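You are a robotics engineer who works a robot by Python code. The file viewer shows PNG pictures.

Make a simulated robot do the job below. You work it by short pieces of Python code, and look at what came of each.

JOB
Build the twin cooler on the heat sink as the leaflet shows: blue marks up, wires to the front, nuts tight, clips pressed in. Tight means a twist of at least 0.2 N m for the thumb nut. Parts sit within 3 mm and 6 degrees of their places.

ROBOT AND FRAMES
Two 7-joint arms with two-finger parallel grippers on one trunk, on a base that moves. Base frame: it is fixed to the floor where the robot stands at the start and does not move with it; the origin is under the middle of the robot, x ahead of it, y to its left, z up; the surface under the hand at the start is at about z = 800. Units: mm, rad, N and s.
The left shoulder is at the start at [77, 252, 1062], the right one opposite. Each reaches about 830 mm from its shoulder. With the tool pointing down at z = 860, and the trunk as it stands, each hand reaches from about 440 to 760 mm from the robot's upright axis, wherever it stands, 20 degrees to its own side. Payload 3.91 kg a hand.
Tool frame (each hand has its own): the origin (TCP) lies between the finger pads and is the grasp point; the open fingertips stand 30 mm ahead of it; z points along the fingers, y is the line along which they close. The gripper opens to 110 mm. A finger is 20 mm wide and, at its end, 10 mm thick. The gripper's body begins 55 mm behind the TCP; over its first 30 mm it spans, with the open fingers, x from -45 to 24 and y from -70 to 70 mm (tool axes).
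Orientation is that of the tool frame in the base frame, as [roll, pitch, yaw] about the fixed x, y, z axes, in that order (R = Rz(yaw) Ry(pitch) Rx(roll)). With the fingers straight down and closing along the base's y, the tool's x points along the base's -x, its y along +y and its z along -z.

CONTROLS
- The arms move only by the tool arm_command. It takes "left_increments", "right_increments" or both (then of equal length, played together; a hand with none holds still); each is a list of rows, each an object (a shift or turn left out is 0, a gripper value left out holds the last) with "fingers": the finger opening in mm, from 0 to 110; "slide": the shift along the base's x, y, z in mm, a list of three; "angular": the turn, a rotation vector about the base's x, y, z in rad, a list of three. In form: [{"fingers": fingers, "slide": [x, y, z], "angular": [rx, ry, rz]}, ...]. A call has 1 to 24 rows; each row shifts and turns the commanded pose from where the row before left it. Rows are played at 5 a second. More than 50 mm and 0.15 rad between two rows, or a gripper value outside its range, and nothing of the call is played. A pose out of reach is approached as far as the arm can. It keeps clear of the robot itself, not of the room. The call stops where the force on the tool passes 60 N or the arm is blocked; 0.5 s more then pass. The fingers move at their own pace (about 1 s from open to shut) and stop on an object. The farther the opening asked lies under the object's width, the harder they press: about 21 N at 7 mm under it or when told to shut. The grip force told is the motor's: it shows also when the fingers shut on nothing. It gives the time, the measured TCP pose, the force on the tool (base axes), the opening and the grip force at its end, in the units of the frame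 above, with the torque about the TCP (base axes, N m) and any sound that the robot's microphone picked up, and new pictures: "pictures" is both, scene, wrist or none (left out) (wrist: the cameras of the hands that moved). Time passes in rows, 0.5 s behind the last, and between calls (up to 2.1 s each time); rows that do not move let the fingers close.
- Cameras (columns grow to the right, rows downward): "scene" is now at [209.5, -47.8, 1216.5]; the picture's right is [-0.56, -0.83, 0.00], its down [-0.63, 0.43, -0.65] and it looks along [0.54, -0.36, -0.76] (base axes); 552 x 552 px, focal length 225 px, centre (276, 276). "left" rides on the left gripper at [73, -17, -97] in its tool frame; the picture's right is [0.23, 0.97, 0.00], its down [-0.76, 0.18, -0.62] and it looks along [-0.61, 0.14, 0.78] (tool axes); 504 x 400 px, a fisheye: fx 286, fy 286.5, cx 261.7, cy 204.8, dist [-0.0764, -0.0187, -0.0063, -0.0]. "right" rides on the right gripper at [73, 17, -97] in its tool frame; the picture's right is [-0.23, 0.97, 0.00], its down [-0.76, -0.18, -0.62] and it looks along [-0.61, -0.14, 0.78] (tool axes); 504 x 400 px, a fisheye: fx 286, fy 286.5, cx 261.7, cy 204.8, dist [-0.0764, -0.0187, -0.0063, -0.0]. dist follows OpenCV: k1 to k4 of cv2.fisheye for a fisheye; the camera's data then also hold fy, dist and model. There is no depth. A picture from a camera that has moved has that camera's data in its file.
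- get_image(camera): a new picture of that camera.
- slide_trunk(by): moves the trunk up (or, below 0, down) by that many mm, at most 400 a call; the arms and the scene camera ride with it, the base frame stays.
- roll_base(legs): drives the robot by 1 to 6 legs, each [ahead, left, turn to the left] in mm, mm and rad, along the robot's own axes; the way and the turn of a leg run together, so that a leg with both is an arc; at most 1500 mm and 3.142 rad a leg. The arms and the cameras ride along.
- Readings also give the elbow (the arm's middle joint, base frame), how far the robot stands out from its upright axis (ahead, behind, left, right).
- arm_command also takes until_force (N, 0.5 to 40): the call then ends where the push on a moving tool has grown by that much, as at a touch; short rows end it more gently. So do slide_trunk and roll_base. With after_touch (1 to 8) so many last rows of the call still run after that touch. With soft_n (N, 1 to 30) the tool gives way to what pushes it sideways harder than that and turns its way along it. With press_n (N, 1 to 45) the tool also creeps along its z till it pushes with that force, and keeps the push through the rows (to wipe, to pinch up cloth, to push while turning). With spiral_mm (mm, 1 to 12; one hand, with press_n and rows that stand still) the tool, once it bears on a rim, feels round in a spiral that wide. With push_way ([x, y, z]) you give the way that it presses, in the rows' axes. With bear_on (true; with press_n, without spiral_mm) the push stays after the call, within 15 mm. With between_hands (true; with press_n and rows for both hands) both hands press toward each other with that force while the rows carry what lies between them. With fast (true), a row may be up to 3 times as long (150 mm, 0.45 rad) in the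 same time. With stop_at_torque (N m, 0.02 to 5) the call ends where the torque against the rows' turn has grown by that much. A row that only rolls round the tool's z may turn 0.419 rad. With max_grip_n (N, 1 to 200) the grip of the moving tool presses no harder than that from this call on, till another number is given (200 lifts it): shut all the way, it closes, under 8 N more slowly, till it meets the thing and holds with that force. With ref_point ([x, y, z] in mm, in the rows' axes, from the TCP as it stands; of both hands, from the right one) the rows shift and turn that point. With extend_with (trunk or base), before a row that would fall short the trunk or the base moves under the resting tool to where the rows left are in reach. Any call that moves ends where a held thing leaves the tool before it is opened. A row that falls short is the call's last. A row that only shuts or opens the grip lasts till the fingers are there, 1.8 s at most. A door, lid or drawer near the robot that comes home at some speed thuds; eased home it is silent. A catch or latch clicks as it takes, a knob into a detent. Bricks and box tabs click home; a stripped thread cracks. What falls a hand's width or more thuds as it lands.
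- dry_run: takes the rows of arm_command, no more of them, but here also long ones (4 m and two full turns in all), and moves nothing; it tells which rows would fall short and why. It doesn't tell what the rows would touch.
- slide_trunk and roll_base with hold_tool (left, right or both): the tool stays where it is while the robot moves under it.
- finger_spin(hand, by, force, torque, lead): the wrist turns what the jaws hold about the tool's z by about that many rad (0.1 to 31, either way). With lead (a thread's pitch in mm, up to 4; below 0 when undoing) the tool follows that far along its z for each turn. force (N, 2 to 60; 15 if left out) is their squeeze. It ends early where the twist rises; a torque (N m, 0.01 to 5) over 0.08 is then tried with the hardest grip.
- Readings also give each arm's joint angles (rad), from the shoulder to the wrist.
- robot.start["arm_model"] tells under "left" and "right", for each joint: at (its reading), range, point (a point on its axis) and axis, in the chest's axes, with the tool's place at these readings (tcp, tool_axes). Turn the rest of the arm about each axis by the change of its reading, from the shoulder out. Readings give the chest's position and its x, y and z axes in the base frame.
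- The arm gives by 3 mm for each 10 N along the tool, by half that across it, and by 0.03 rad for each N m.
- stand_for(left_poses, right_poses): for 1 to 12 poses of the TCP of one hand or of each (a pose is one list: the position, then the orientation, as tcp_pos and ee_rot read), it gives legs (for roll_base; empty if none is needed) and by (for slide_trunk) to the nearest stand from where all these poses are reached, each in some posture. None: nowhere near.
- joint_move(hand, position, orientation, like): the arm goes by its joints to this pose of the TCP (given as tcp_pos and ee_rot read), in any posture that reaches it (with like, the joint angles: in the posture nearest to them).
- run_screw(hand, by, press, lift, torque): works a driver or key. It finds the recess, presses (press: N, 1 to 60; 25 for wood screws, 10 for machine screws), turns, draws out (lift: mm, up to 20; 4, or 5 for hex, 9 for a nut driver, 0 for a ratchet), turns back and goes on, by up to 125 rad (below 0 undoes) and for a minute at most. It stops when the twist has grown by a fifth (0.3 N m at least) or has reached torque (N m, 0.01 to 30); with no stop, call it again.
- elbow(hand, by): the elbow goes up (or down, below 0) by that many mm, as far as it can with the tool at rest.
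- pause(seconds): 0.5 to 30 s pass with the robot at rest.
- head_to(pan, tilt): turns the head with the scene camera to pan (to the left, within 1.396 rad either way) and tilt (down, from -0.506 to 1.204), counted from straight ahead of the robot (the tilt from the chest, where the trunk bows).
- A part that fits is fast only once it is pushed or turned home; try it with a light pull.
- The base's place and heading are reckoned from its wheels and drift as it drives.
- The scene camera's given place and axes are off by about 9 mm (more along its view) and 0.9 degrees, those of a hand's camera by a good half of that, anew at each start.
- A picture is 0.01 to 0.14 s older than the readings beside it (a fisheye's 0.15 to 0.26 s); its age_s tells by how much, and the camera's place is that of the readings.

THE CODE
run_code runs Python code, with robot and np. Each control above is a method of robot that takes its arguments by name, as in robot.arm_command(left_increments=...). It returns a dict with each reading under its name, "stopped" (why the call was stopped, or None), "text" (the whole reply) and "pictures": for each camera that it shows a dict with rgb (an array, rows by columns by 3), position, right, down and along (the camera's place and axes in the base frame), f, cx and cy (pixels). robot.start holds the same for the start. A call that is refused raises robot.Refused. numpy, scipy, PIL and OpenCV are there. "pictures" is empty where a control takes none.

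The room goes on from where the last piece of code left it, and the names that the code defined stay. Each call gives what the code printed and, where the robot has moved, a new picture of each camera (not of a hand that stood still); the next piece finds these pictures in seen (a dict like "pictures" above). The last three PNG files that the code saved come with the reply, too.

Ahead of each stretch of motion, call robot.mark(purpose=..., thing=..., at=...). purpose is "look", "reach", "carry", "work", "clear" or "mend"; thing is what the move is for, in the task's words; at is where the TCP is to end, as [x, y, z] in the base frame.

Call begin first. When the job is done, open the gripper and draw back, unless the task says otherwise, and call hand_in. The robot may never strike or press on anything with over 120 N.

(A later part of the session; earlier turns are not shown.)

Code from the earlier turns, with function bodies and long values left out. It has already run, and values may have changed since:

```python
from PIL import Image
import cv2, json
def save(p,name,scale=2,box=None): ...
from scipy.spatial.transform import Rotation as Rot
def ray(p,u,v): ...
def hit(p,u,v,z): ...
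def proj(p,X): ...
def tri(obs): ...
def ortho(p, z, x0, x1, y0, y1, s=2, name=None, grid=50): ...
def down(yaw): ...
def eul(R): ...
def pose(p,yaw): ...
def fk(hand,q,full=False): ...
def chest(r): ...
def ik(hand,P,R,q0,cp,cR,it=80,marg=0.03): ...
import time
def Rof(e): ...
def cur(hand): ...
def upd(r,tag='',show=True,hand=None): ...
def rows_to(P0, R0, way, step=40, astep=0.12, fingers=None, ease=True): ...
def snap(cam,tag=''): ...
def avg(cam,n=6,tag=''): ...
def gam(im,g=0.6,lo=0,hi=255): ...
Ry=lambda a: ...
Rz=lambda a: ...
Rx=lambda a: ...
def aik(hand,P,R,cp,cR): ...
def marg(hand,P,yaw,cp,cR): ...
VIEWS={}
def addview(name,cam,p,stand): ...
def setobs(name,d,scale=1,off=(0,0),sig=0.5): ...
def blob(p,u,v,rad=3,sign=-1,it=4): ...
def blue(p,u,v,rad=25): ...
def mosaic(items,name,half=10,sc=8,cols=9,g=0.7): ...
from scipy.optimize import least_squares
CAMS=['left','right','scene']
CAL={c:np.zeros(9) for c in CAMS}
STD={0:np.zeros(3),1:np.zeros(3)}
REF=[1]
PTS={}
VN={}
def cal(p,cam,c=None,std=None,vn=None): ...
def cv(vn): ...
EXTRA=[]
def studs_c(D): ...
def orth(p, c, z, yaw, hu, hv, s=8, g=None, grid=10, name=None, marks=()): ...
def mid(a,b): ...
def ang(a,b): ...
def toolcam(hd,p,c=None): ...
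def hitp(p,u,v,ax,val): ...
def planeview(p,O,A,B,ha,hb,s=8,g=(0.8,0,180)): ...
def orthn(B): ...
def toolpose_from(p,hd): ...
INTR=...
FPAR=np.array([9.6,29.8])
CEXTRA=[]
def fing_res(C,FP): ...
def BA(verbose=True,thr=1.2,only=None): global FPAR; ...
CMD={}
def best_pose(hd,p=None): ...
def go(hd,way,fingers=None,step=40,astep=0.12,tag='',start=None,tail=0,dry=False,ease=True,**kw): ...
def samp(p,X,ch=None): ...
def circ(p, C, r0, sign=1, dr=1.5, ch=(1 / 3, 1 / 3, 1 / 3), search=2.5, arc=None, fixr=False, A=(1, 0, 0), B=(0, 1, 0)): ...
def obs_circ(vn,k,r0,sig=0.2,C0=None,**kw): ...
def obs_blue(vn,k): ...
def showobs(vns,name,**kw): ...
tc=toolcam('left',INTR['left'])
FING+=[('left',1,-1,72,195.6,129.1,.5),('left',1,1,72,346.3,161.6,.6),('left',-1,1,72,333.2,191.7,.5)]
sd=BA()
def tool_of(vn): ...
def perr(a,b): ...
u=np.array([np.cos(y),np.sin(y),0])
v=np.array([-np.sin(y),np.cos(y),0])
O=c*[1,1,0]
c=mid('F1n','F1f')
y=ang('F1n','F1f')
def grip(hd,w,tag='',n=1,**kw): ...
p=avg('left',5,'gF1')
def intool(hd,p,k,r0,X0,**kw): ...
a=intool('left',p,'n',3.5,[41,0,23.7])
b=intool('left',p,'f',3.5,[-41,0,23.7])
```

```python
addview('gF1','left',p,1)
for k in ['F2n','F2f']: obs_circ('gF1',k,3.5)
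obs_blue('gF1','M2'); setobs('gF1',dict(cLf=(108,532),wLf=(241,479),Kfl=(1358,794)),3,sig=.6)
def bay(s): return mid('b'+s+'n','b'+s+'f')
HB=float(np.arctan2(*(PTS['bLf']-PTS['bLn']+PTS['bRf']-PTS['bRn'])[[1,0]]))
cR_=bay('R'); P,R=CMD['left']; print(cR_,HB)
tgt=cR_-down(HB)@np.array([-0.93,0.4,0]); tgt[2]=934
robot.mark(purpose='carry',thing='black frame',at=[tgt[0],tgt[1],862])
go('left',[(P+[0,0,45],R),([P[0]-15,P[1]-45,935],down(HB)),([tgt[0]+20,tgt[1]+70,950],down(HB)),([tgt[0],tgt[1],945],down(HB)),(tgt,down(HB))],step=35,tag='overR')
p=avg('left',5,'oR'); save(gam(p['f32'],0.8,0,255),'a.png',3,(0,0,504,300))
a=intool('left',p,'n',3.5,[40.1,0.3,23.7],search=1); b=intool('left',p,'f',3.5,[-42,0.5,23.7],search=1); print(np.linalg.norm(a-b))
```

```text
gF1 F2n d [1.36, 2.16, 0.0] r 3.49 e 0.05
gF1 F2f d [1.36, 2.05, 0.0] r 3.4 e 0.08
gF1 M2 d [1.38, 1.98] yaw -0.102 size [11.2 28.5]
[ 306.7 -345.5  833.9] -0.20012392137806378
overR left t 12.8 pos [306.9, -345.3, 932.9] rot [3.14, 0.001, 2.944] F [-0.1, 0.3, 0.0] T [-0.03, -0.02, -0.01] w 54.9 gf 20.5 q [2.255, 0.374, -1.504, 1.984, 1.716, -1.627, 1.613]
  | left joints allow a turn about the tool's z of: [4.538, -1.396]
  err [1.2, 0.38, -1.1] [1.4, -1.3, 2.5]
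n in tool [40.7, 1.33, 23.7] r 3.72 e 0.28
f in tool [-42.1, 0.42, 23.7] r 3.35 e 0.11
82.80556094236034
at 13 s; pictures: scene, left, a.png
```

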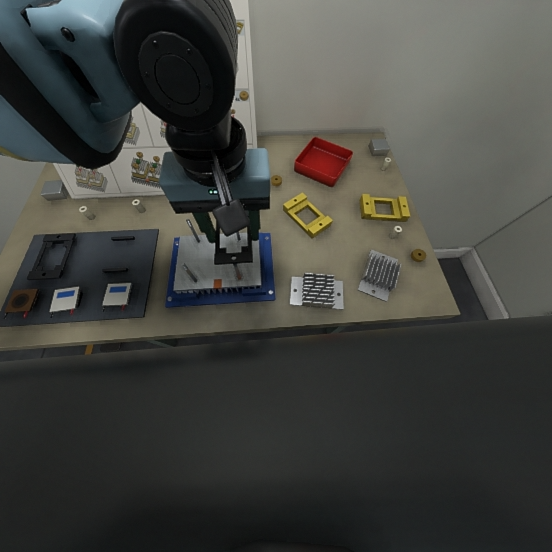

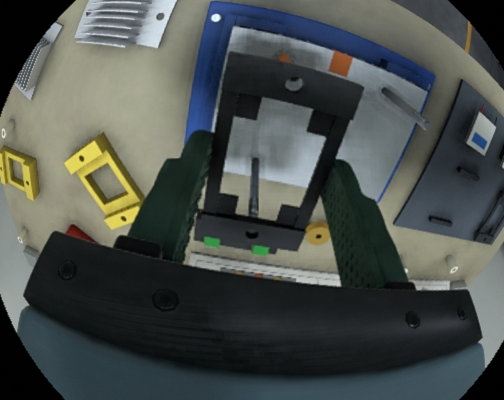

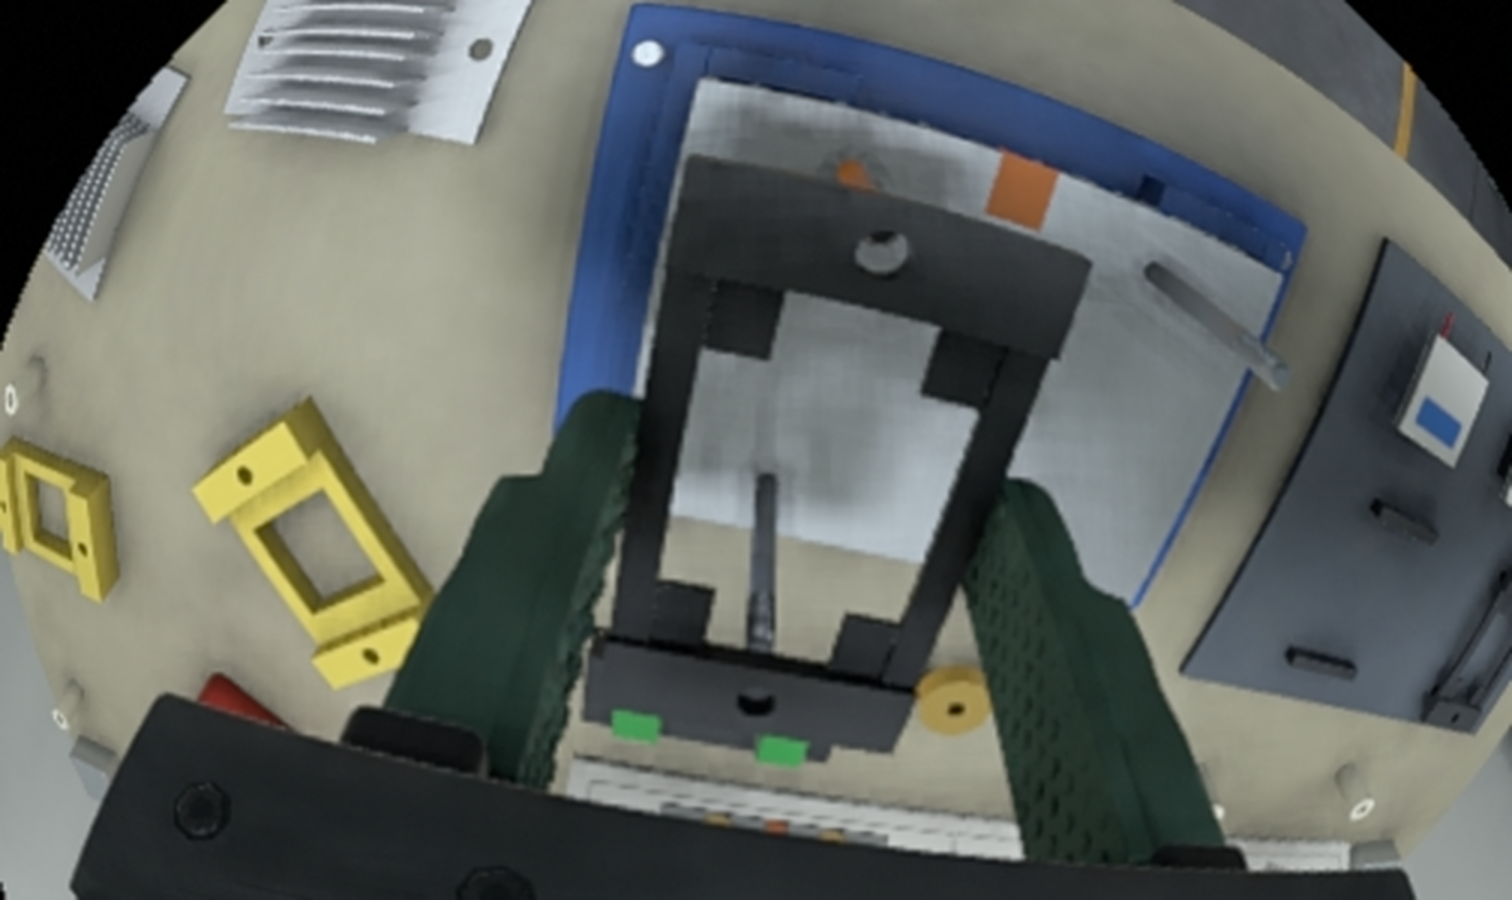

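```python
addview('oR','left',p,1)
for k in ['Y1n','Y1f','Y2l']: obs_circ('oR',k,3.3,sig=.25)
obs_circ('oR','H1l',3.4); obs_circ('oR','N1',2.8,sig=.3); obs_blue('oR','M1'); obs_circ('oR','V2',7,sign=-1,sig=.3); obs_circ('oR','V3',7,sign=-1,sig=.3);obs_circ('oR','V4',7,sign=-1,sig=.4)
obs_circ('oR','wRn',4,sign=-1,sig=.3)
setobs('oR',dict(cRn=(699,77),cLn=(1283,274),bLn=(1154,272),tLn=(1277,378),bRf=(766,480),bRn=(850,174),Kfr=(1184,666)),3,sig=.5)
showobs(['oR'],'a.png',half=12,sc=10,cols=6,g=1)
Image.fromarray(np.hstack([cv2.resize(gam(q_['f32'][45:110,260:330],0.8,0,170),None,fx=10,fy=10,interpolation=cv2.INTER_CUBIC) for q_ in [VIEWS['gF1']['p'],p]])).save('b.png')
```

```text
oR Y1n d [-0.35, -0.61, 0.0] r 3.48 e 0.07
oR Y1f d [-0.83, -0.52, 0.0] r 3.3 e 0.14
oR Y2l d [-0.23, -1.25, 0.0] r 3.42 e 0.16
oR H1l d [-0.12, -0.52, 0.0] r 3.5 e 0.07
oR N1 d [-2.28, -1.5, 0.0] r 2.94 e 0.14
oR M1 d [-0.6, -3.27] yaw -0.212 size [10.7 26.9]
oR V2 d [-3.8, -4.98, 0.0] r 7.85 e 0.2
oR V3 d [-0.23, -1.16, 0.0] r 7.77 e 0.27
oR V4 d [-1.98, -1.33, 0.0] r 7.47 e 0.34
oR wRn d [-0.63, -1.05, 0.0] r 3.52 e 0.04
at 13 s; pictures: a.png, b.png
```

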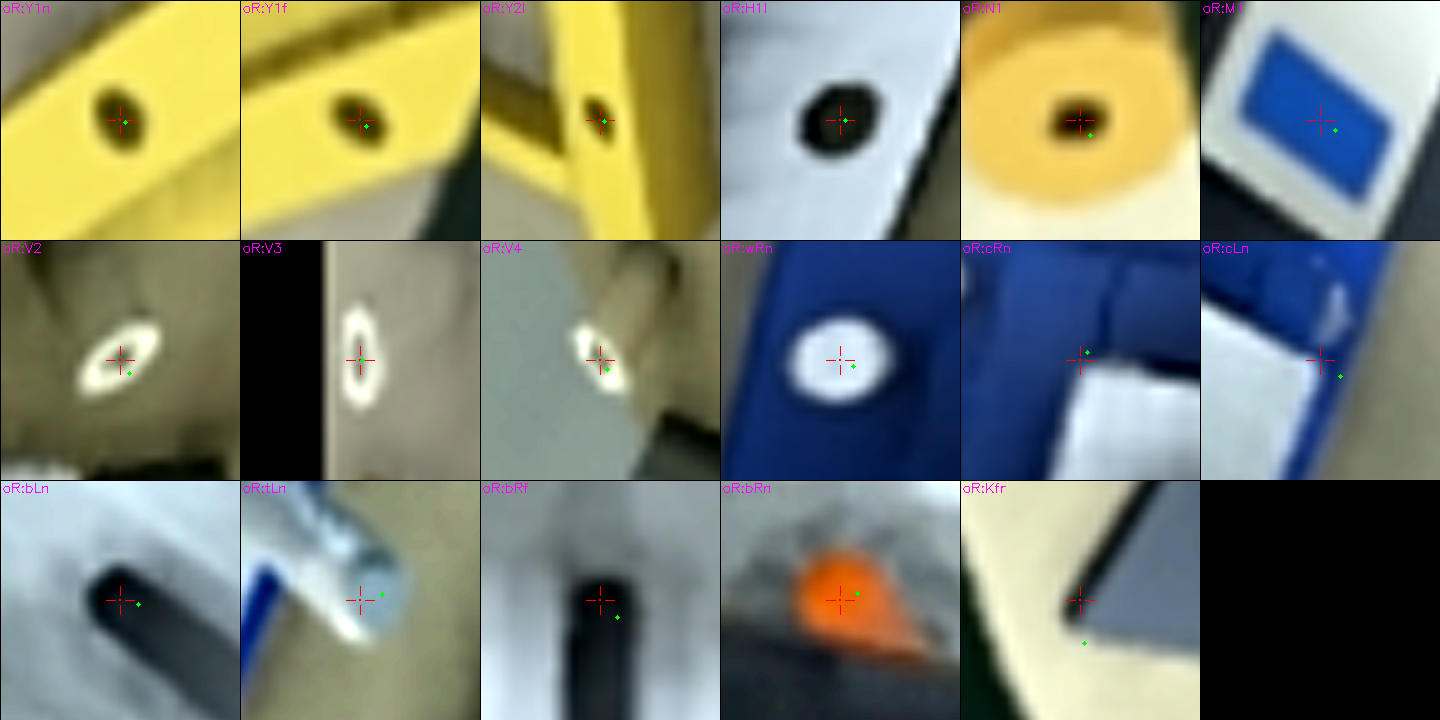

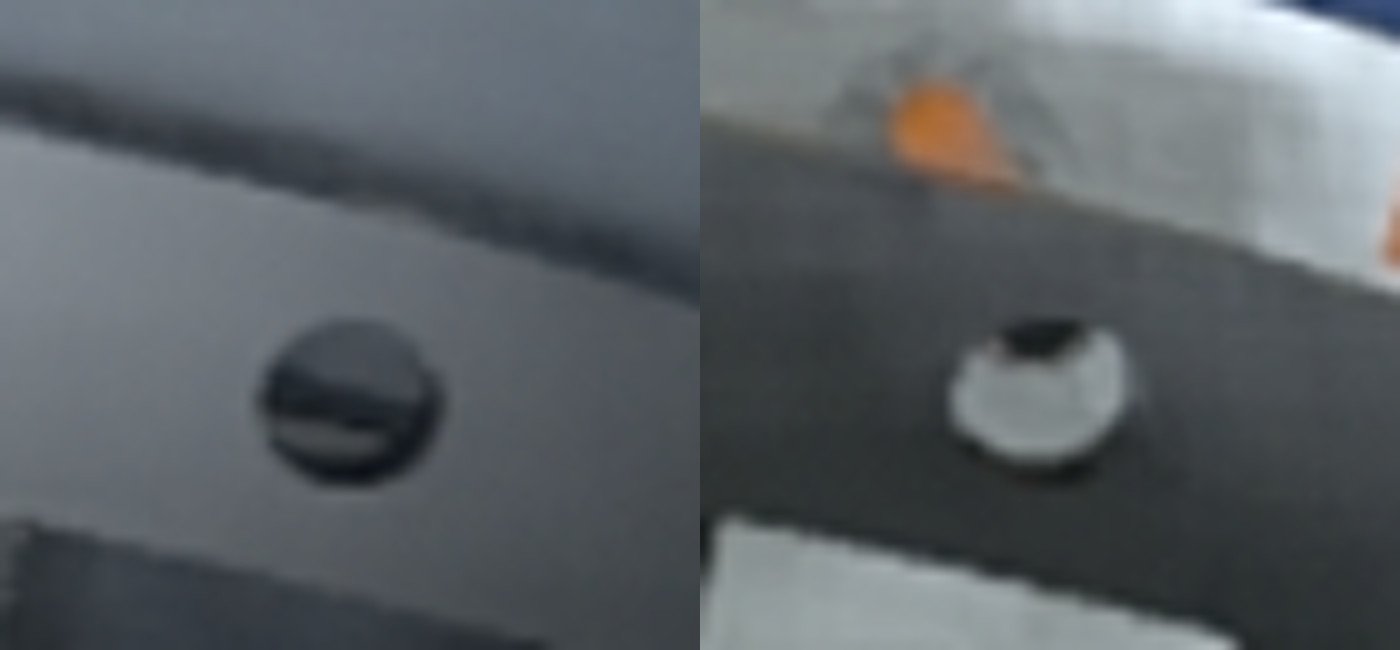

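```python
def stud_line(vn,k,hs,rs=2.5,sig=0.3,search=3.0,show=None):
    q=cv(vn); b=PTS['b'+k]; out=[]; ims=[]
    d=b-q['position']; n=np.cross(d,[0,0,1]); n/=np.linalg.norm(n); s=np.arange(-8,8.01,0.05)
    for h0 in hs:
        hh=h0+np.linspace(-2.5,2.5,11)
        G=samp(q,b+hh[:,None,None]*np.array([0,0,1.])+s[None,:,None]*n).mean(0)
        dG=np.linalg.norm(np.gradient(cv2.GaussianBlur(G[None],(15,1),3)[0],axis=0),axis=1)
        cs_=np.arange(-search,search,0.05); sc=np.sqrt(np.interp(cs_-rs,s,dG)*np.interp(cs_+rs,s,dG)); c0=cs_[sc.argmax()]; e=[]
        for sg_ in (-1,1):
            m=np.abs(s-(c0+sg_*rs))<0.9; w=np.clip(dG[m]-0.5*dG[m].max(),0,None); e.append((w*s[m]).sum()/w.sum())
        cc=np.mean(e); out.append((round(cc,2),round(e[1]-e[0],2)))
        if abs(e[1]-e[0]-2*rs)<1.0:
            uv=proj(q,b+[0,0,h0]+cc*n); VIEWS[vn].setdefault('lines',{})[(k,h0)]=(float(uv[0]),float(uv[1]),sig)
    print(vn,k,[(float(a),float(b_)) for a,b_ in out])
def BA(verbose=True,thr=1.2,only=None,free_views=None):
    global FPAR
    names=sorted({k for V in VIEWS.values() for k in V['obs']}); names=[k for k in names if sum(k in V['obs'] for V in VIEWS.values())>=2]
    for k in names:
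        if k not in PTS: PTS[k]=tri([(cv(vn),*V['obs'][k][:2]) for vn,V in VIEWS.items() if k in V['obs']])[0]
    vns=list(VIEWS); sts=[s for s in STD if s not in REF]; idx={k:i for i,k in enumerate(names)}
    x0=np.r_[np.concatenate([CAL[c] for c in CAMS]),np.concatenate([STD[s] for s in sts]),np.concatenate([VN.get(v,np.zeros(6)) for v in vns]),np.concatenate([PTS[k] for k in names]),FPAR]
    o1=27; o2=o1+3*len(sts); o3=o2+6*len(vns)
    sg=np.r_[[3.5,3.5,6,.007,.007,.007,.001,.5,.5]*2,[5,5,8,.01,.01,.012,.001,.5,.5],[8,8,.015]*len(sts),[.8,.8,.8,.0012,.0012,.0012]*len(vns)]
    pre={}
    for vn in vns:
        ks=[k for k in VIEWS[vn]['obs'] if k in idx]; ln=VIEWS[vn].get('lines',{}); q=cv(vn); B=np.array([q['right'],q['down'],q['along']])
        pre[vn]=(ks,np.array([idx[k] for k in ks],int),np.array([VIEWS[vn]['obs'][k] for k in ks]).reshape(-1,3),list(ln),np.array([idx['b'+k[0]] for k in ln],int),np.array([idx['t'+k[0]] for k in ln],int),np.array([B@ray(q,*v[:2]) for v in ln.values()]),np.array([v[2] for v in ln.values()]))
    cache={}; c2={}; c3={}
    rob=lambda e:np.sign(e)*np.sqrt(2*4*(np.sqrt(1+e*e/4)-1))
    def res(x,split=False):
        Pn=x[o3:-2].reshape(-1,3); out=[x[:o3]/sg]; d={}
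        for j,vn in enumerate(vns):
            V=VIEWS[vn]; ks,ii,ob,lk,lb,lt,lr,ls=pre[vn]
            if not len(ks): continue
            ci=CAMS.index(V['cam']); s=V['stand']; st=x[o1+3*sts.index(s):][:3] if s in sts else None
            key=(vn,x[9*ci:9*ci+9].tobytes(),None if st is None else st.tobytes(),x[o2+6*j:o2+6*j+6].tobytes())
            if key not in cache: cache[key]=cal(V['p'],V['cam'],x[9*ci:9*ci+9].copy(),st,x[o2+6*j:o2+6*j+6])
            k2=(key,Pn[ii].tobytes(),Pn[lb].tobytes(),Pn[lt].tobytes())
            if k2 not in c2:
                q=cache[key]; e=proj(q,Pn[ii])-ob[:,:2]; el=np.zeros(0)
                if len(lk):
                    n=np.cross(Pn[lb]-q['position'],Pn[lt]-q['position']); n/=np.linalg.norm(n,axis=1)[:,None]
                    el=(n*(lr@np.array([q['right'],q['down'],q['along']]))).sum(1)*q['f']
                c2[k2]=(e,el,np.r_[rob((e/ob[:,2:]).ravel()),rob(el/ls) if len(lk) else []])
            e,el,rr=c2[k2]; d[vn]=(ks,e,lk,el); out.append(rr)
        D={k:Pn[i] for k,i in idx.items()}
        for f in EXTRA: out.append(np.atleast_1d(f(D)))
        k3=(x[:27].tobytes(),x[-2:].tobytes())
        if k3 not in c3: c3[k3]=np.concatenate([np.atleast_1d(f({c:x[9*i:9*i+9] for i,c in enumerate(CAMS)},x[-2:])) for f in CEXTRA])
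        out.append(c3[k3])
        return d if split else np.concatenate(out)
    so=least_squares(res,x0,x_scale=np.r_[sg,np.ones(3*len(names)+2)],method='lm',max_nfev=12*len(x0),xtol=1e-6,ftol=1e-5); x=so.x
    for i,c in enumerate(CAMS): CAL[c]=x[9*i:9*i+9]
    for i,s in enumerate(sts): STD[s]=x[o1+3*i:o1+3*i+3]
    for j,vn in enumerate(vns): VN[vn]=x[o2+6*j:o2+6*j+6]
    for k,i in idx.items(): PTS[k]=x[o3+3*i:o3+3*i+3]
    FPAR=x[-2:]
    C=np.linalg.pinv(so.jac.T@so.jac); sd=np.sqrt(np.diag(C))
    if verbose:
        print('cost',round(so.cost*2,1),'dof',len(so.fun)-len(x),'FP',FPAR.round(2).tolist())
        for i,c in enumerate(CAMS): print(c,np.round(CAL[c][:3],2).tolist(),'mrad',np.round(CAL[c][3:7]*1e3,1).tolist(),CAL[c][7:].round(1).tolist(),'sd',sd[9*i:9*i+3].round(2).tolist())
        print({s:np.round(STD[s],4).tolist() for s in sts})
        for vn,(ks,e,lk,el) in res(x,True).items():
            if only is None or vn in only: print(vn,'rms',round(float(np.sqrt((e**2).mean())),2),'vn',np.round(VN[vn][:3],2).tolist(),np.round(VN[vn][3:]*1e3,1).tolist(),[(k,np.round(a,1).tolist()) for k,a in zip(ks,e) if np.hypot(*a)>thr],'lines',el.round(1).tolist())
    return {k:sd[o3+3*i:o3+3*i+3] for k,i in idx.items()}
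VIEWS['oR']['obs']['Kfr'][1]+=2.5; VIEWS['oR']['obs']['Kfr'][2]=1
VIEWS['oR']['obs']['bLn'][0]-=0.3; VIEWS['oR']['obs']['tLn'][0]+=1.5; VIEWS['oR']['obs']['tLn'][2]=1
stud_line('oR','Rf',[5,15,25,35,45]); stud_line('oR','Ln',[6,15,25,35,45])
stud_line('lA','Lf',[6,15,25,35,45]); stud_line('lA','Rf',[6,15,40,50]); stud_line('lA','Ln',[8,18,28,38]); stud_line('lA','Rn',[6,15,25]); stud_line('hF1','Lf',[5,12])
t=time.time(); sd=BA(); print(time.time()-t); print(fing_res(CAL,FPAR))
for k in ['F2n','F2f','M1','M2','bLf','bLn','bRf','bRn','tLf','H1l','N1']: print(k,PTS[k],sd[k])
print(np.linalg.norm(PTS['bLf']-PTS['bLn']),np.linalg.norm(PTS['bLf']-PTS['bRf']))
print('true-cmd',perr(tool_of('oR'),CMD['left']))
P,R=tool_of('oR')
for k in ['tRn','tRf']: print(k,(R.T@(PTS[k]-P)).round(2).tolist())
a=intool('left',VIEWS['gF1']['p'],'n',3.5,[40.1,0.3,23.7],search=1); b=intool('left',VIEWS['gF1']['p'],'f',3.5,[-42,0.5,23.7],search=1); print(np.linalg.norm(a-b))
```

```text
oR Rf [(1.18, 5.33), (0.93, 5.16), (1.06, 5.6), (0.87, 5.48), (0.61, 5.34)]
oR Ln [(0.62, 5.62), (0.7, 5.81), (0.64, 5.7), (0.59, 5.61), (0.48, 5.61)]
lA Lf [(-0.19, 5.25), (-0.18, 5.44), (-0.19, 5.36), (-0.02, 4.99), (0.15, 5.52)]
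lA Rf [(-0.02, 5.33), (0.03, 5.53), (0.55, 4.55), (-0.4, 4.69)]
lA Ln [(-0.41, 5.41), (-0.18, 5.32), (-0.25, 5.7), (-0.31, 5.17)]
lA Rn [(-0.12, 5.68), (-0.12, 5.6), (-0.1, 5.58)]
hF1 Lf [(-0.17, 5.59), (-0.18, 5.63)]
cost 132.6 dof 320 FP [9.33, 29.77]
left [-2.66, -0.06, 13.2] mrad [0.7, -3.8, 0.7, -0.2] [0.4, 0.0] sd [0.23, 0.34, 0.41]
right [1.92, -1.5, -2.2] mrad [12.3, -0.2, 9.8, -0.5] [0.1, -0.0] sd [0.35, 0.45, 0.56]
scene [-1.31, 0.2, -1.82] mrad [-2.6, 11.2, -20.7, 0.1] [-0.3, -0.0] sd [1.35, 1.4, 1.14]
{0: [-3.0482, -6.9976, 0.0037]}
l0 rms 0.26 vn [0.23, -0.46, -0.27] [-0.4, 0.6, 0.1] [] lines []
r0 rms 0.25 vn [-0.14, 0.06, 1.25] [-0.0, 0.1, -0.1] [] lines []
l1 rms 0.12 vn [-0.13, 0.33, 0.3] [-0.1, -0.1, 0.0] [] lines []
lA rms 0.29 vn [-0.15, 0.45, -0.47] [-1.4, 0.2, 0.7] [] lines [-0.1, -0.1, -0.1, 0.1, 0.3, -0.1, -0.0, 0.5, -0.4, -0.1, 0.1, 0.0, -0.0, 0.0, 0.0, 0.0]
rA rms 0.36 vn [0.42, 0.24, -0.01] [0.4, -0.2, -0.5] [] lines []
sA rms 0.24 vn [-0.0, 0.04, 0.01] [-0.2, 0.1, 0.1] [] lines []
hF1 rms 0.17 vn [0.52, 0.1, -0.96] [0.6, -0.2, -0.7] [] lines [-0.0, -0.1]
gF1 rms 0.07 vn [-0.89, -1.3, -0.54] [-0.6, 0.3, -0.1] [] lines []
oR rms 0.37 vn [0.13, 0.56, 0.7] [1.7, -0.6, 0.1] [('tLn', [-1.1, -1.1])] lines [0.2, -0.1, 0.2, -0.0, -0.3, -0.0, 0.1, 0.0, -0.0, -0.2]
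0.6002285480499268
[-0.7 -0.1 -0.5  0.9  0.8 -0.6 -1.4 -0.1 -0.3 -1.2  0.8  0.3  0.   0.2 -0.5 -0.4 -0.6 -0.7  1.5  0.7  0.1 -0.3 -0.2  0.1]
F2n [377.7   6.1 815.7] [0.6 0.6 0.7]
F2f [458.1 -10.4 815.7] [0.6 0.6 0.7]
M1 [ 310.5 -124.1  816.8] [0.5 0.5 0.7]
M2 [325.2 -36.5 816.8] [0.5 0.6 0.7]
bLf [ 362.5 -279.2  832.8] [0.5 0.5 0.7]
bLn [ 282.2 -262.8  832.8] [0.5 0.5 0.7]
bRf [ 347.3 -353.6  832.8] [0.6 0.5 0.7]
bRn [ 267.  -337.2  832.8] [0.5 0.5 0.7]
tLf [ 362.4 -279.2  896. ] [0.5 0.5 0.7]
H1l [ 230.1 -432.   801. ] [0.6 0.6 0.9]
N1 [ 448.7 -286.1  809.9] [0.7 0.5 0.8]
81.95167598370227 75.96221593116879
true-cmd ([1.3, -0.09, 0.35], [-1.8, -0.8, 2.3])
tRn [40.94, 0.54, 38.31]
tRf [-40.96, 0.34, 38.42]
n in tool [40.13, 0.25, 23.7] r 3.62 e 0.03
f in tool [-41.98, 0.46, 23.7] r 3.45 e 0.1
82.11246196746131
at 13 s; pictures: none, as the robot has not moved
```

```python
def align(a,b,A,B,z):
    # tool pose (fingers down) that puts tool points a,b over world points A,B
    d=down(0)@(np.array(b)-np.array(a)); D=np.array(B)-np.array(A); yaw=np.arctan2(D[1],D[0])-np.arctan2(d[1],d[0]); R=down(yaw)
    P=(np.array(A)+np.array(B))/2-R@((np.array(a)+np.array(b))/2); P[2]=z; return P,R
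CMD['left']=tool_of('oR')
Pt,Rt=align(a,b,PTS['tRn'],PTS['tRf'],929); print(Pt,perr((Pt,Rt),CMD['left']))
robot.mark(purpose='carry',thing='black frame',at=[Pt[0],Pt[1],863])
r=go('left',[(Pt,Rt),([Pt[0],Pt[1],862],Rt)],step=5,ease=False,tag='lowerF1',until_force=4)
p=avg('left',5,'dR'); save(gam(p['f32'],0.8,0,255),'a.png',3,(0,0,504,300)); print(toolpose_from(p,'left')[0])
```

```text
[ 306.2 -345.6  929. ] ([-0.85, 0.2, -5.35], [1.8, 0.8, -5.1])
lowerF1 left t 14.6 pos [305.2, -345.3, 910.8] rot [3.14, 0.002, 2.936] F [-0.3, 0.4, -0.2] T [0.02, -0.01, -0.01] w 54.9 gf 21.0 q [2.217, 0.377, -1.529, 2.0, 1.667, -1.604, 1.611]
STOPPED stopped in row 6 (left hand): the force on the tool changed by as much as was asked; the commanded pose now lies on the row's line, as far along as the tool got
  | left joints allow a turn about the tool's z of: [4.538, -1.396]
  | stopped in row 6 (left hand): the force on the tool changed by as much as was asked; the commanded pose now lies on the row's line, as far along as the tool got
  err [-0.95, 0.26, 48.8] [1.2, -2.3, -2.7]
[ 305. -346.  913.]
at 15 s; pictures: scene, left, a.png
```

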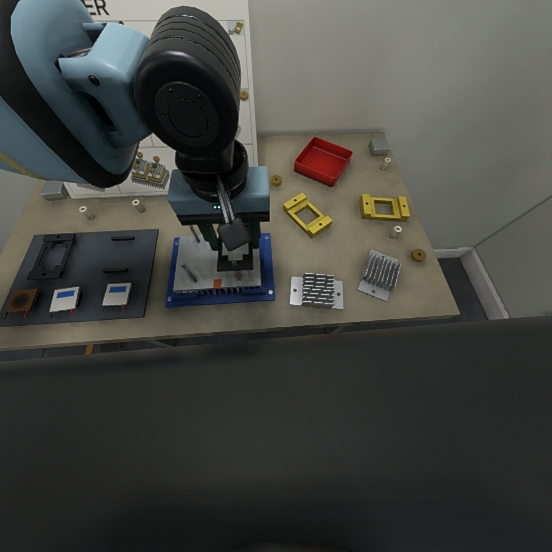

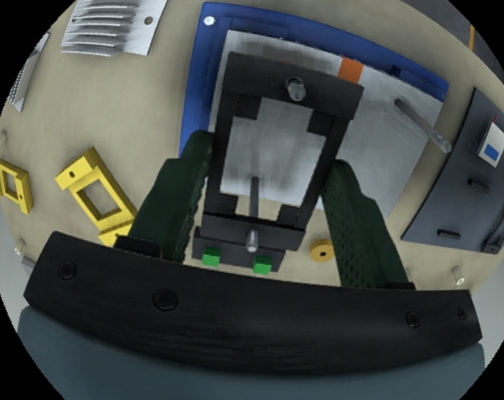

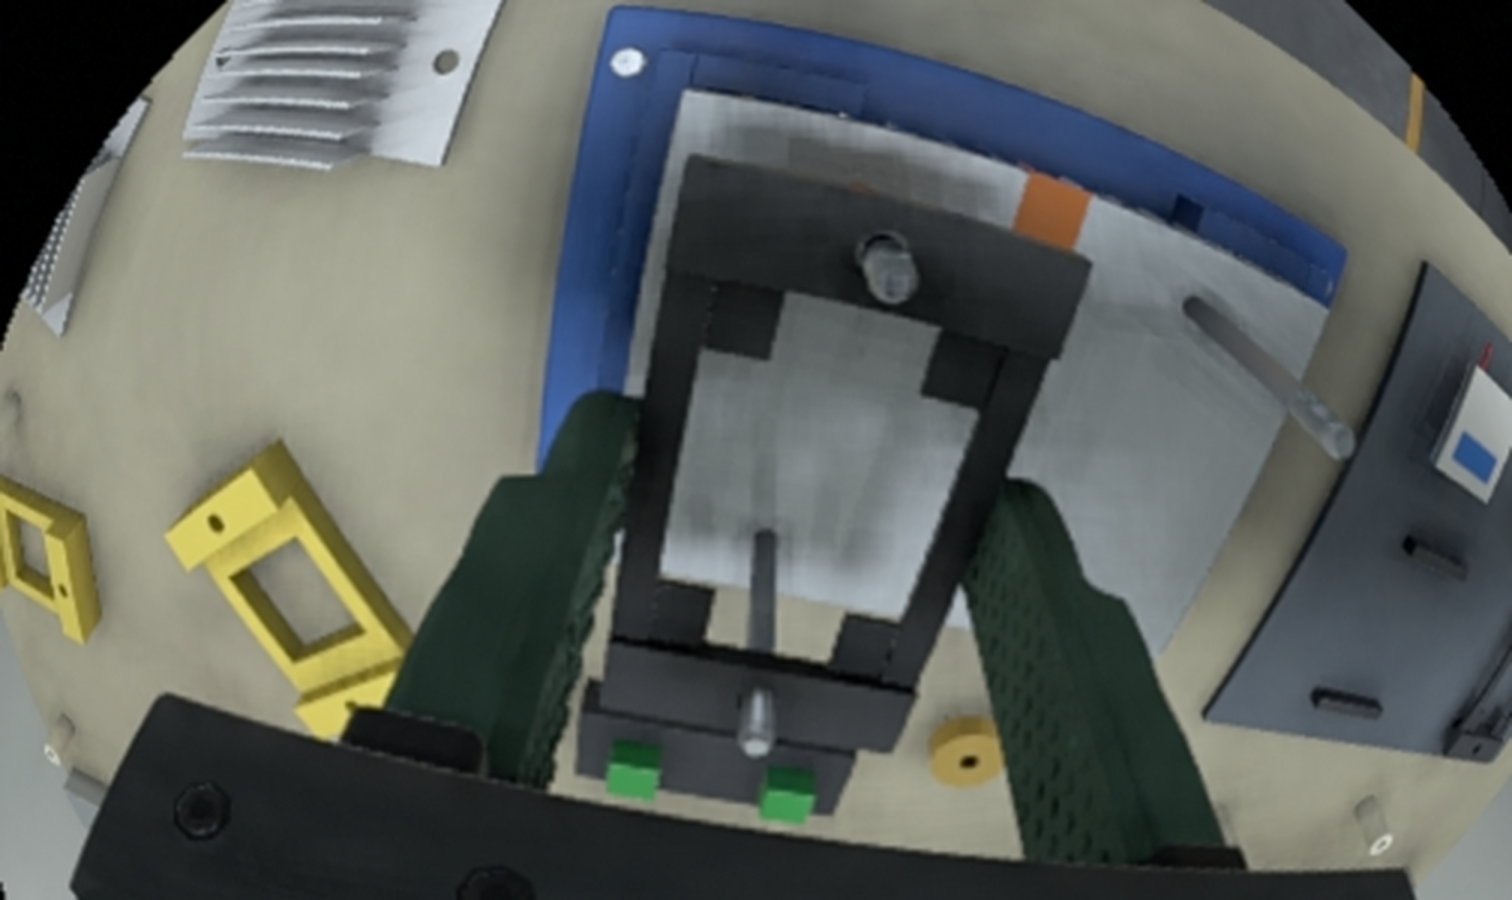

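```python
def pnp(vn,show=True):
    V=VIEWS[vn]; ks=[k for k in V['obs'] if k in PTS]; ob=np.array([V['obs'][k] for k in ks]); X=np.array([PTS[k] for k in ks]); ln=V.get('lines',{})
    def f(x):
        q=cal(V['p'],V['cam'],None,STD[V['stand']],x); e=((proj(q,X)-ob[:,:2])/ob[:,2:]).ravel(); el=[]
        for (k,h_),(u,v,s_) in ln.items():
            n=np.cross(PTS['b'+k]-q['position'],PTS['t'+k]-q['position']); el.append(n@ray(q,u,v)/np.linalg.norm(n)*q['f']/s_)
        return np.r_[e,el,x/[1,1,1,.0015,.0015,.0015]]
    so=least_squares(f,np.zeros(6),x_scale=[1,1,1,.001,.001,.001],loss='soft_l1',f_scale=2); VN[vn]=so.x
    if show: print('pnp',vn,so.x[:3].round(2).tolist(),(so.x[3:]*1e3).round(1).tolist(),'res',[(k,e.round(1).tolist()) for k,e in zip(ks,proj(cv(vn),X)-ob[:,:2])])
addview('dR','left',p,1)
obs_circ('dR','Y1n',3.5);obs_circ('dR','H1l',3.5); obs_circ('dR','N1',2.9,sig=.3); obs_blue('dR','M1'); obs_circ('dR','wRn',3.5,sign=-1,sig=.2); obs_circ('dR','V2',7.5,sign=-1,sig=.3)
stud_line('dR','Rf',[5,15,25],2.7); stud_line('dR','Ln',[6,15,25,35,45],2.7)
pnp('dR'); P,R=tool_of('dR'); print(P,perr((P,R),(Pt,Rt)))
for k in ['tRn','tRf']: print(k,(R.T@(PTS[k]-P)).round(2).tolist())
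Image.fromarray(np.hstack([cv2.resize(gam(p['f32'][y0:y0+50,x0:x0+50],0.8,0,200),None,fx=14,fy=14,interpolation=cv2.INTER_CUBIC) for x0,y0 in [(270,65),(228,212)]])).save('b.png')
```

```text
dR Y1n d [1.09, -2.24, 0.0] r 3.37 e 0.12
dR H1l d [-0.06, -0.83, 0.0] r 3.54 e 0.05
dR N1 d [2.91, 0.31, 0.0] r 2.85 e 0.1
dR M1 d [1.4, 3.56] yaw -0.2155 size [11.1 27.9]
dR wRn d [-0.02, -0.7, 0.0] r 3.48 e 0.05
dR V2 d [4.68, 4.03, 0.0] r 7.13 e 0.12
dR Rf [(0.46, 5.22), (0.61, 5.53), (0.42, 5.37)]
dR Ln [(-0.05, 5.45), (-0.01, 5.93), (-0.03, 5.72), (-0.02, 5.65), (-0.03, 5.65)]
pnp dR [0.36, 0.6, -2.19] [-2.0, 1.5, 0.7] res [('Y1n', [-0.0, -0.1]), ('H1l', [-0.3, -0.1]), ('N1', [0.2, -0.0]), ('M1', [-0.1, -0.3]), ('wRn', [0.1, -0.1]), ('V2', [0.2, 0.1])]
[ 305.2 -345.5  910.7] ([-0.92, 0.03, -18.29], [-4.0, -1.4, -4.8])
tRn [39.16, 0.27, 14.63]
tRf [-42.75, 0.88, 14.82]
at 15 s; pictures: b.png
```

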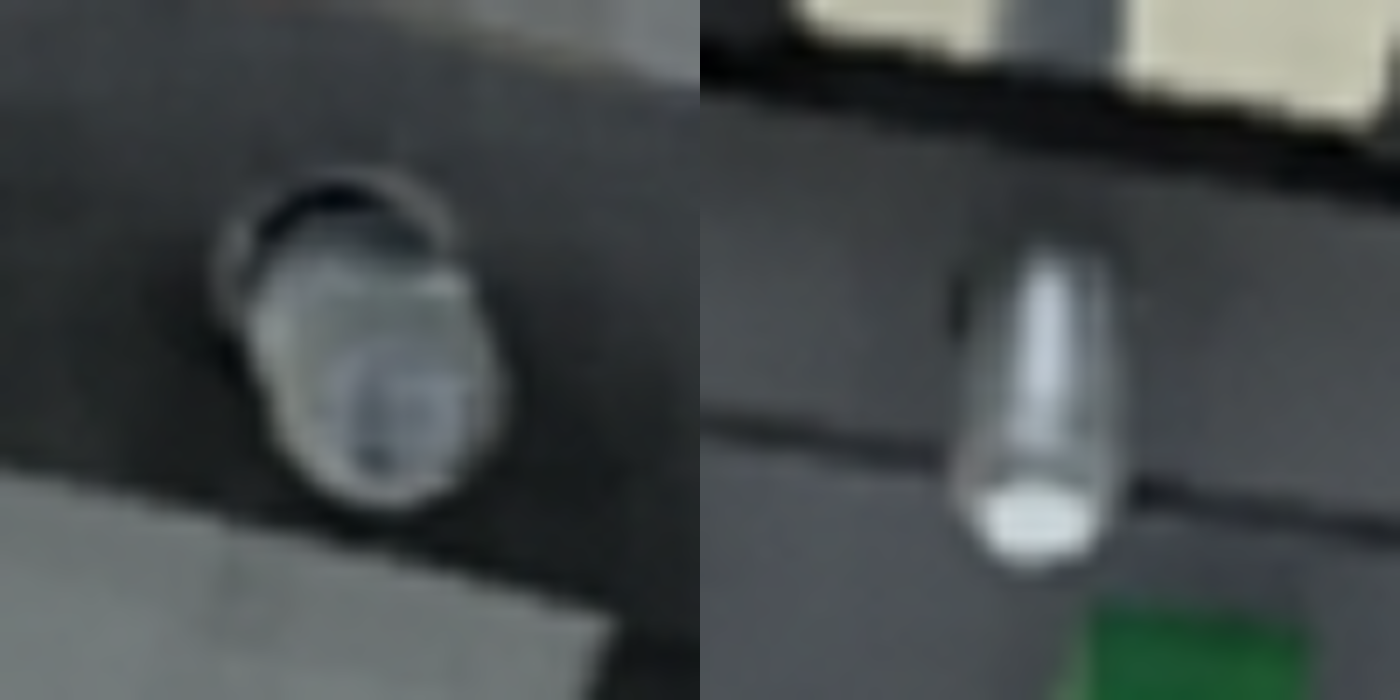

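```python
CMD['left']=tool_of('dR')
r=go('left',[([Pt[0],Pt[1],906],Rt),([Pt[0],Pt[1],861.5],Rt)],step=6,ease=False,tag='lowerF1',until_force=7)
p=avg('left',5,'dR2'); save(gam(p['f32'],0.8,0,255),'a.png',3,(0,0,504,300)); print(toolpose_from(p,'left')[0])
```

```text
lowerF1 left t 17.4 pos [304.6, -345.3, 865.8] rot [3.138, 0.0, 2.941] F [0.1, 0.3, 0.1] T [-0.04, -0.02, -0.01] w 54.9 gf 21.3 q [2.138, 0.374, -1.59, 2.005, 1.566, -1.557, 1.621]
STOPPED stopped in row 9 (left hand): the force on the tool changed by as much as was asked; the commanded pose now lies on the row's line, as far along as the tool got
  | left joints allow a turn about the tool's z of: [4.538, -1.396]
  | stopped in row 9 (left hand): the force on the tool changed by as much as was asked; the commanded pose now lies on the row's line, as far along as the tool got
  err [-1.55, 0.26, 4.3] [3.5, -0.7, 2.3]
[ 306.1 -345.5  866.2]
at 17 s; pictures: scene, left, a.png
```

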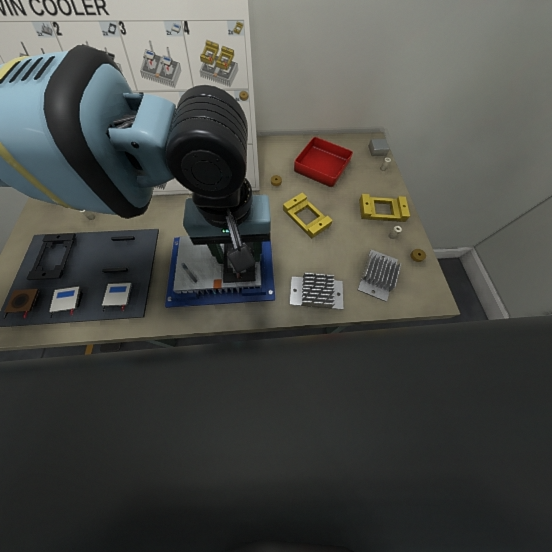

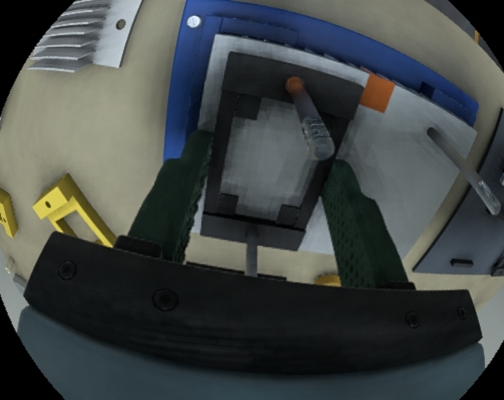

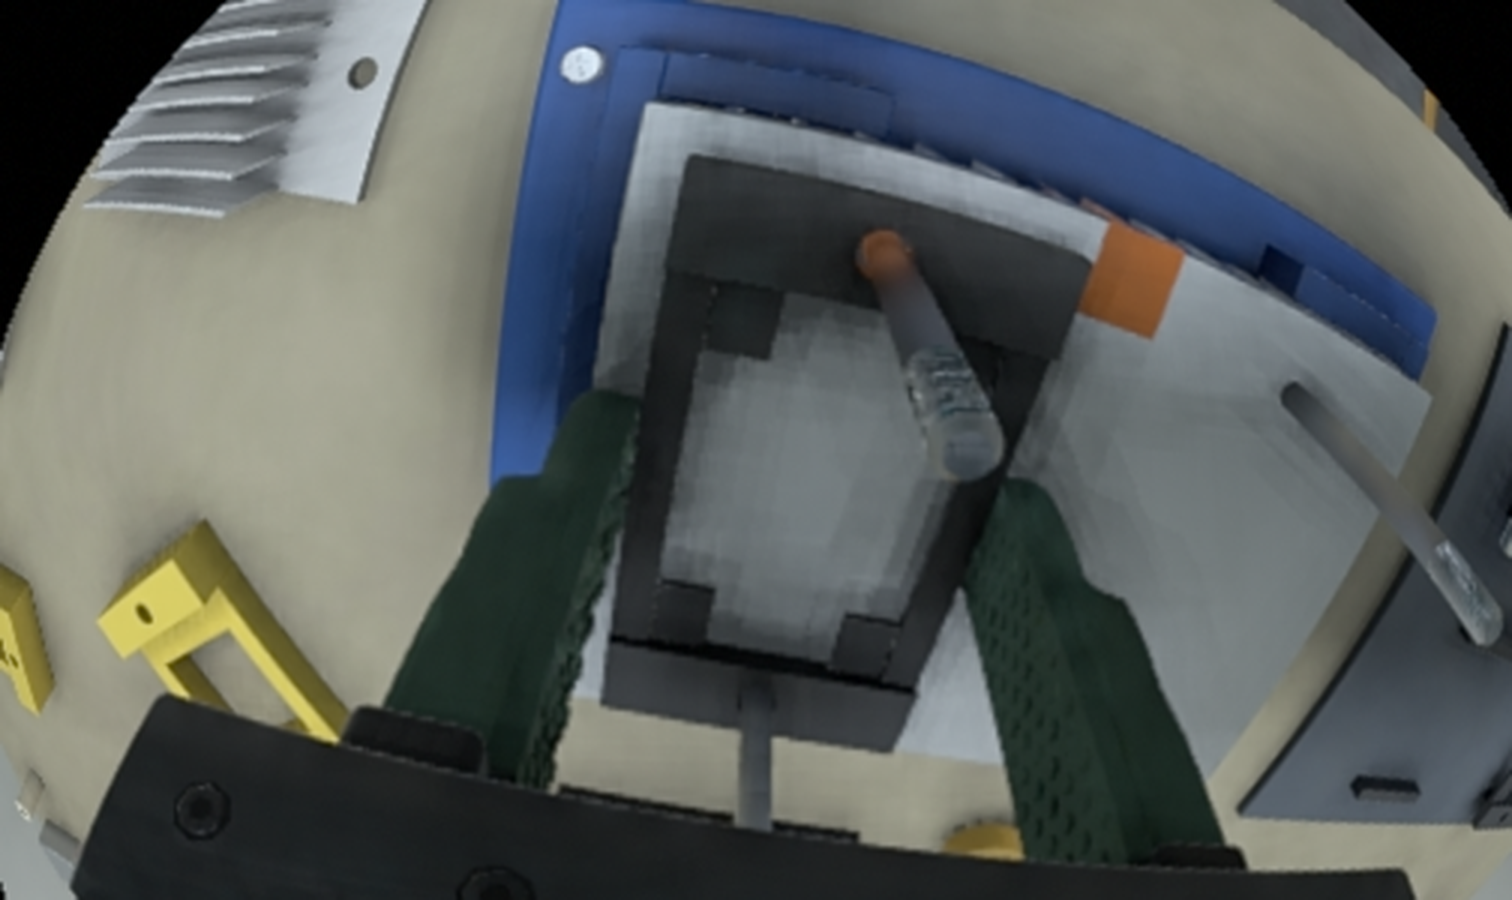

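```python
addview('dR2','left',p,1)
obs_circ('dR2','Y1n',3.5);obs_circ('dR2','H1l',3.5); obs_circ('dR2','wRn',3.5,sign=-1,sig=.2); obs_circ('dR2','V4',7.5,sign=-1,sig=.5)
setobs('dR2',dict(cRn=(646,102),cLn=(1432,398),Kfr=(1241,812)),3,sig=.6); VIEWS['dR2']['obs']['Kfr'][2]=1
stud_line('dR2','Rf',[15,25],2.8); stud_line('dR2','Ln',[6,15,25,35,45],2.8)
pnp('dR2')
obs_circ('dR2','tRn',2.8,sign=-1,sig=1.5,dr=.8,search=1)
obs_circ('dR','tRn',1.8,sign=1,sig=1,dr=.6,search=1); obs_circ('dR','tRf',1.8,sign=-1,sig=.5,dr=.6,search=1)
setobs('dR',dict(cRn=(684,91)),3,sig=.6)
showobs(['dR2','dR'],'a.png',half=14,sc=8,cols=6,g=1)
sd=BA(only=['oR','dR','dR2']);
for k in ['F2n','F2f','M1','M2','bLf','bLn','bRf','bRn','tLf','H1l','N1']: print(k,PTS[k],sd[k])
P,R=tool_of('dR2'); print(P,perr((P,R),(Pt,Rt)))
for k in ['bRn','bRf']: print(k,(R.T@(PTS[k]-P)).round(2).tolist())
```

```text
dR2 Y1n d [1.58, -0.07, 0.0] r 3.42 e 0.08
dR2 H1l d [1.09, 0.51, 0.0] r 3.58 e 0.04
dR2 wRn d [1.02, 0.29, 0.0] r 3.47 e 0.04
dR2 V4 d [-1.85, 1.28, 0.0] r 7.0 e 0.53
dR2 Rf [(0.34, 5.18), (-0.32, 5.51)]
dR2 Ln [(0.47, 5.5), (0.48, 5.76), (0.55, 5.61), (0.59, 5.46), (0.5, 5.87)]
pnp dR2 [-0.69, -0.15, -0.49] [-1.9, 1.9, -0.3] res [('Y1n', [-0.1, -0.3]), ('H1l', [-0.3, -0.1]), ('wRn', [0.1, -0.1]), ('V4', [0.6, 1.2]), ('cRn', [-0.6, -0.7]), ('cLn', [-0.2, -1.5]), ('Kfr', [-0.4, 0.8])]
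dR2 tRn d [-0.06, 0.26, 0.0] r 2.98 e 0.07
dR tRn d [-1.07, -0.26, 0.0] r 2.12 e 0.13
dR tRf d [1.23, 0.0, 0.0] r 2.04 e 0.1
cost 183.1 dof 369 FP [9.32, 29.77]
left [-2.55, 0.04, 13.21] mrad [1.9, -4.5, 0.2, -0.2] [0.4, -0.1] sd [0.21, 0.32, 0.41]
right [1.95, -1.51, -2.23] mrad [12.1, -0.4, 9.8, -0.7] [0.1, -0.0] sd [0.35, 0.43, 0.56]
scene [-1.83, -0.36, -2.14] mrad [-3.2, 11.9, -20.5, 0.1] [-0.4, -0.0] sd [1.31, 1.38, 1.12]
{0: [-2.8044, -6.8631, 0.0034]}
oR rms 0.34 vn [0.15, 0.5, 1.09] [2.6, -1.2, -0.0] [] lines [0.0, -0.2, 0.1, -0.1, -0.5, 0.1, 0.2, 0.2, 0.1, -0.1]
dR rms 0.65 vn [0.35, 0.45, -1.87] [-0.8, 0.6, 0.8] [('tRn', [0.6, 2.5])] lines [-0.0, 0.2, -0.1, -0.1, -0.0, -0.1, -0.1, -0.1]
dR2 rms 0.44 vn [-0.74, -0.28, -0.21] [-0.7, 0.6, 0.1] [] lines [1.2, -0.0, -0.2, -0.1, -0.0, 0.1, -0.1]
F2n [377.8   6.  816.1] [0.6 0.6 0.7]
F2f [458.1 -10.6 816.1] [0.6 0.6 0.7]
M1 [ 310.7 -124.2  817.5] [0.5 0.4 0.7]
M2 [325.3 -36.7 817.5] [0.5 0.5 0.7]
bLf [ 362.4 -279.1  833.5] [0.4 0.4 0.7]
bLn [ 282.1 -262.7  833.5] [0.4 0.4 0.7]
bRf [ 347.2 -353.7  833.5] [0.5 0.4 0.7]
bRn [ 266.9 -337.3  833.5] [0.4 0.4 0.7]
tLf [ 362.3 -279.2  897. ] [0.5 0.4 0.6]
H1l [ 230.3 -432.   801. ] [0.5 0.5 0.8]
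N1 [ 448.7 -286.2  810.3] [0.6 0.4 0.7]
[ 305.3 -345.8  865.9] ([-0.81, -0.25, -63.07], [1.8, -1.8, 1.3])
bRn [39.41, 0.6, 32.36]
bRf [-42.54, 0.6, 32.49]
at 17 s; pictures: a.png
```

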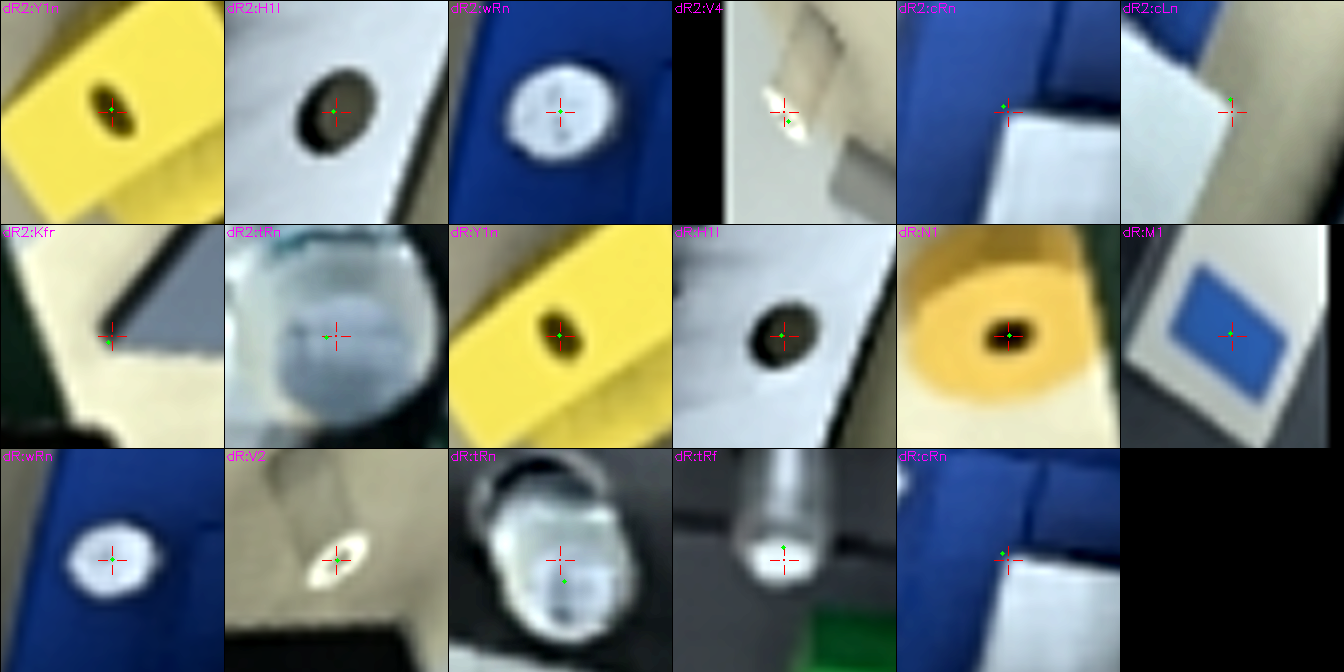

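```python
o=VIEWS['dR2']['obs']['tRn']; o[0]+=.9;o[1]+=3.9;o[2]=.7
o=VIEWS['dR']['obs']['tRn']; o[0]+=.9;o[1]+=4.6;o[2]=.7
sd=BA(only=['oR','dR','dR2']); print(PTS['bRn'],PTS['tRn'])
P,R=tool_of('dR2'); CMD['left']=(P,R)
robot.mark(purpose='clear',thing='black frame',at=[P[0],P[1],945])
r=upd(robot.arm_command(left_increments=[{'slide':[0.3,0,-1.8]},{'fingers':66}]),'release',hand='left')
CMD['left']=(P+[0.3,0,-1.8],R); P=CMD['left'][0]
r=go('left',[([P[0],P[1],945],R)],fingers=72,step=35,tag='up')
p=avg('left',4,'upR'); save(gam(p['f32'],0.8,0,255),'a.png',3,(0,0,504,300)); addview('uR','left',p,1)
```

```text
cost 181.1 dof 369 FP [9.33, 29.77]
left [-2.57, -0.17, 13.18] mrad [0.5, -4.3, 0.1, -0.2] [0.5, -0.2] sd [0.21, 0.32, 0.41]
right [1.96, -1.59, -2.23] mrad [11.5, -0.4, 9.9, -0.7] [0.1, 0.0] sd [0.35, 0.43, 0.56]
scene [-1.85, -0.28, -2.13] mrad [-2.5, 11.7, -20.5, 0.0] [-0.4, -0.1] sd [1.31, 1.38, 1.12]
{0: [-2.9777, -6.9569, 0.0036]}
oR rms 0.28 vn [0.16, 0.51, 1.09] [2.6, -1.0, -0.1] [] lines [0.0, -0.2, 0.0, -0.2, -0.5, 0.1, 0.2, 0.2, 0.1, -0.1]
dR rms 0.21 vn [0.28, 0.41, -1.94] [-0.7, 0.3, 0.9] [] lines [0.0, 0.3, -0.0, -0.1, -0.1, -0.1, -0.1, -0.1]
dR2 rms 0.38 vn [-0.71, -0.38, -0.41] [-0.8, 0.3, 0.3] [] lines [1.3, 0.1, -0.2, -0.1, -0.0, 0.1, -0.2]
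[ 267.1 -337.2  833.4] [ 267.2 -337.2  897.3]
release left t 18.1 pos [306.5, -346.3, 866.1] rot [3.141, 0.001, 2.939] F [-1.0, 0.7, 3.9] T [0.0, 0.01, -0.03] w 65.9 gf 0.1 q [2.136, 0.375, -1.588, 2.002, 1.566, -1.555, 1.614]
  | left joints allow a turn about the tool's z of: [4.538, -1.396]
up left t 19.4 pos [306.7, -344.2, 945.4] rot [3.137, 0.0, 2.938] F [0.3, 0.1, 0.1] T [0.0, 0.02, -0.03] w 72.0 gf 0.1 q [2.25, 0.368, -1.463, 1.976, 1.73, -1.67, 1.609]
  | left joints allow a turn about the tool's z of: [4.538, -1.396]
  err [1.0, 1.7, 0.4] [2.8, 1.1, -2.1]
at 19 s; pictures: scene, left, a.png
```

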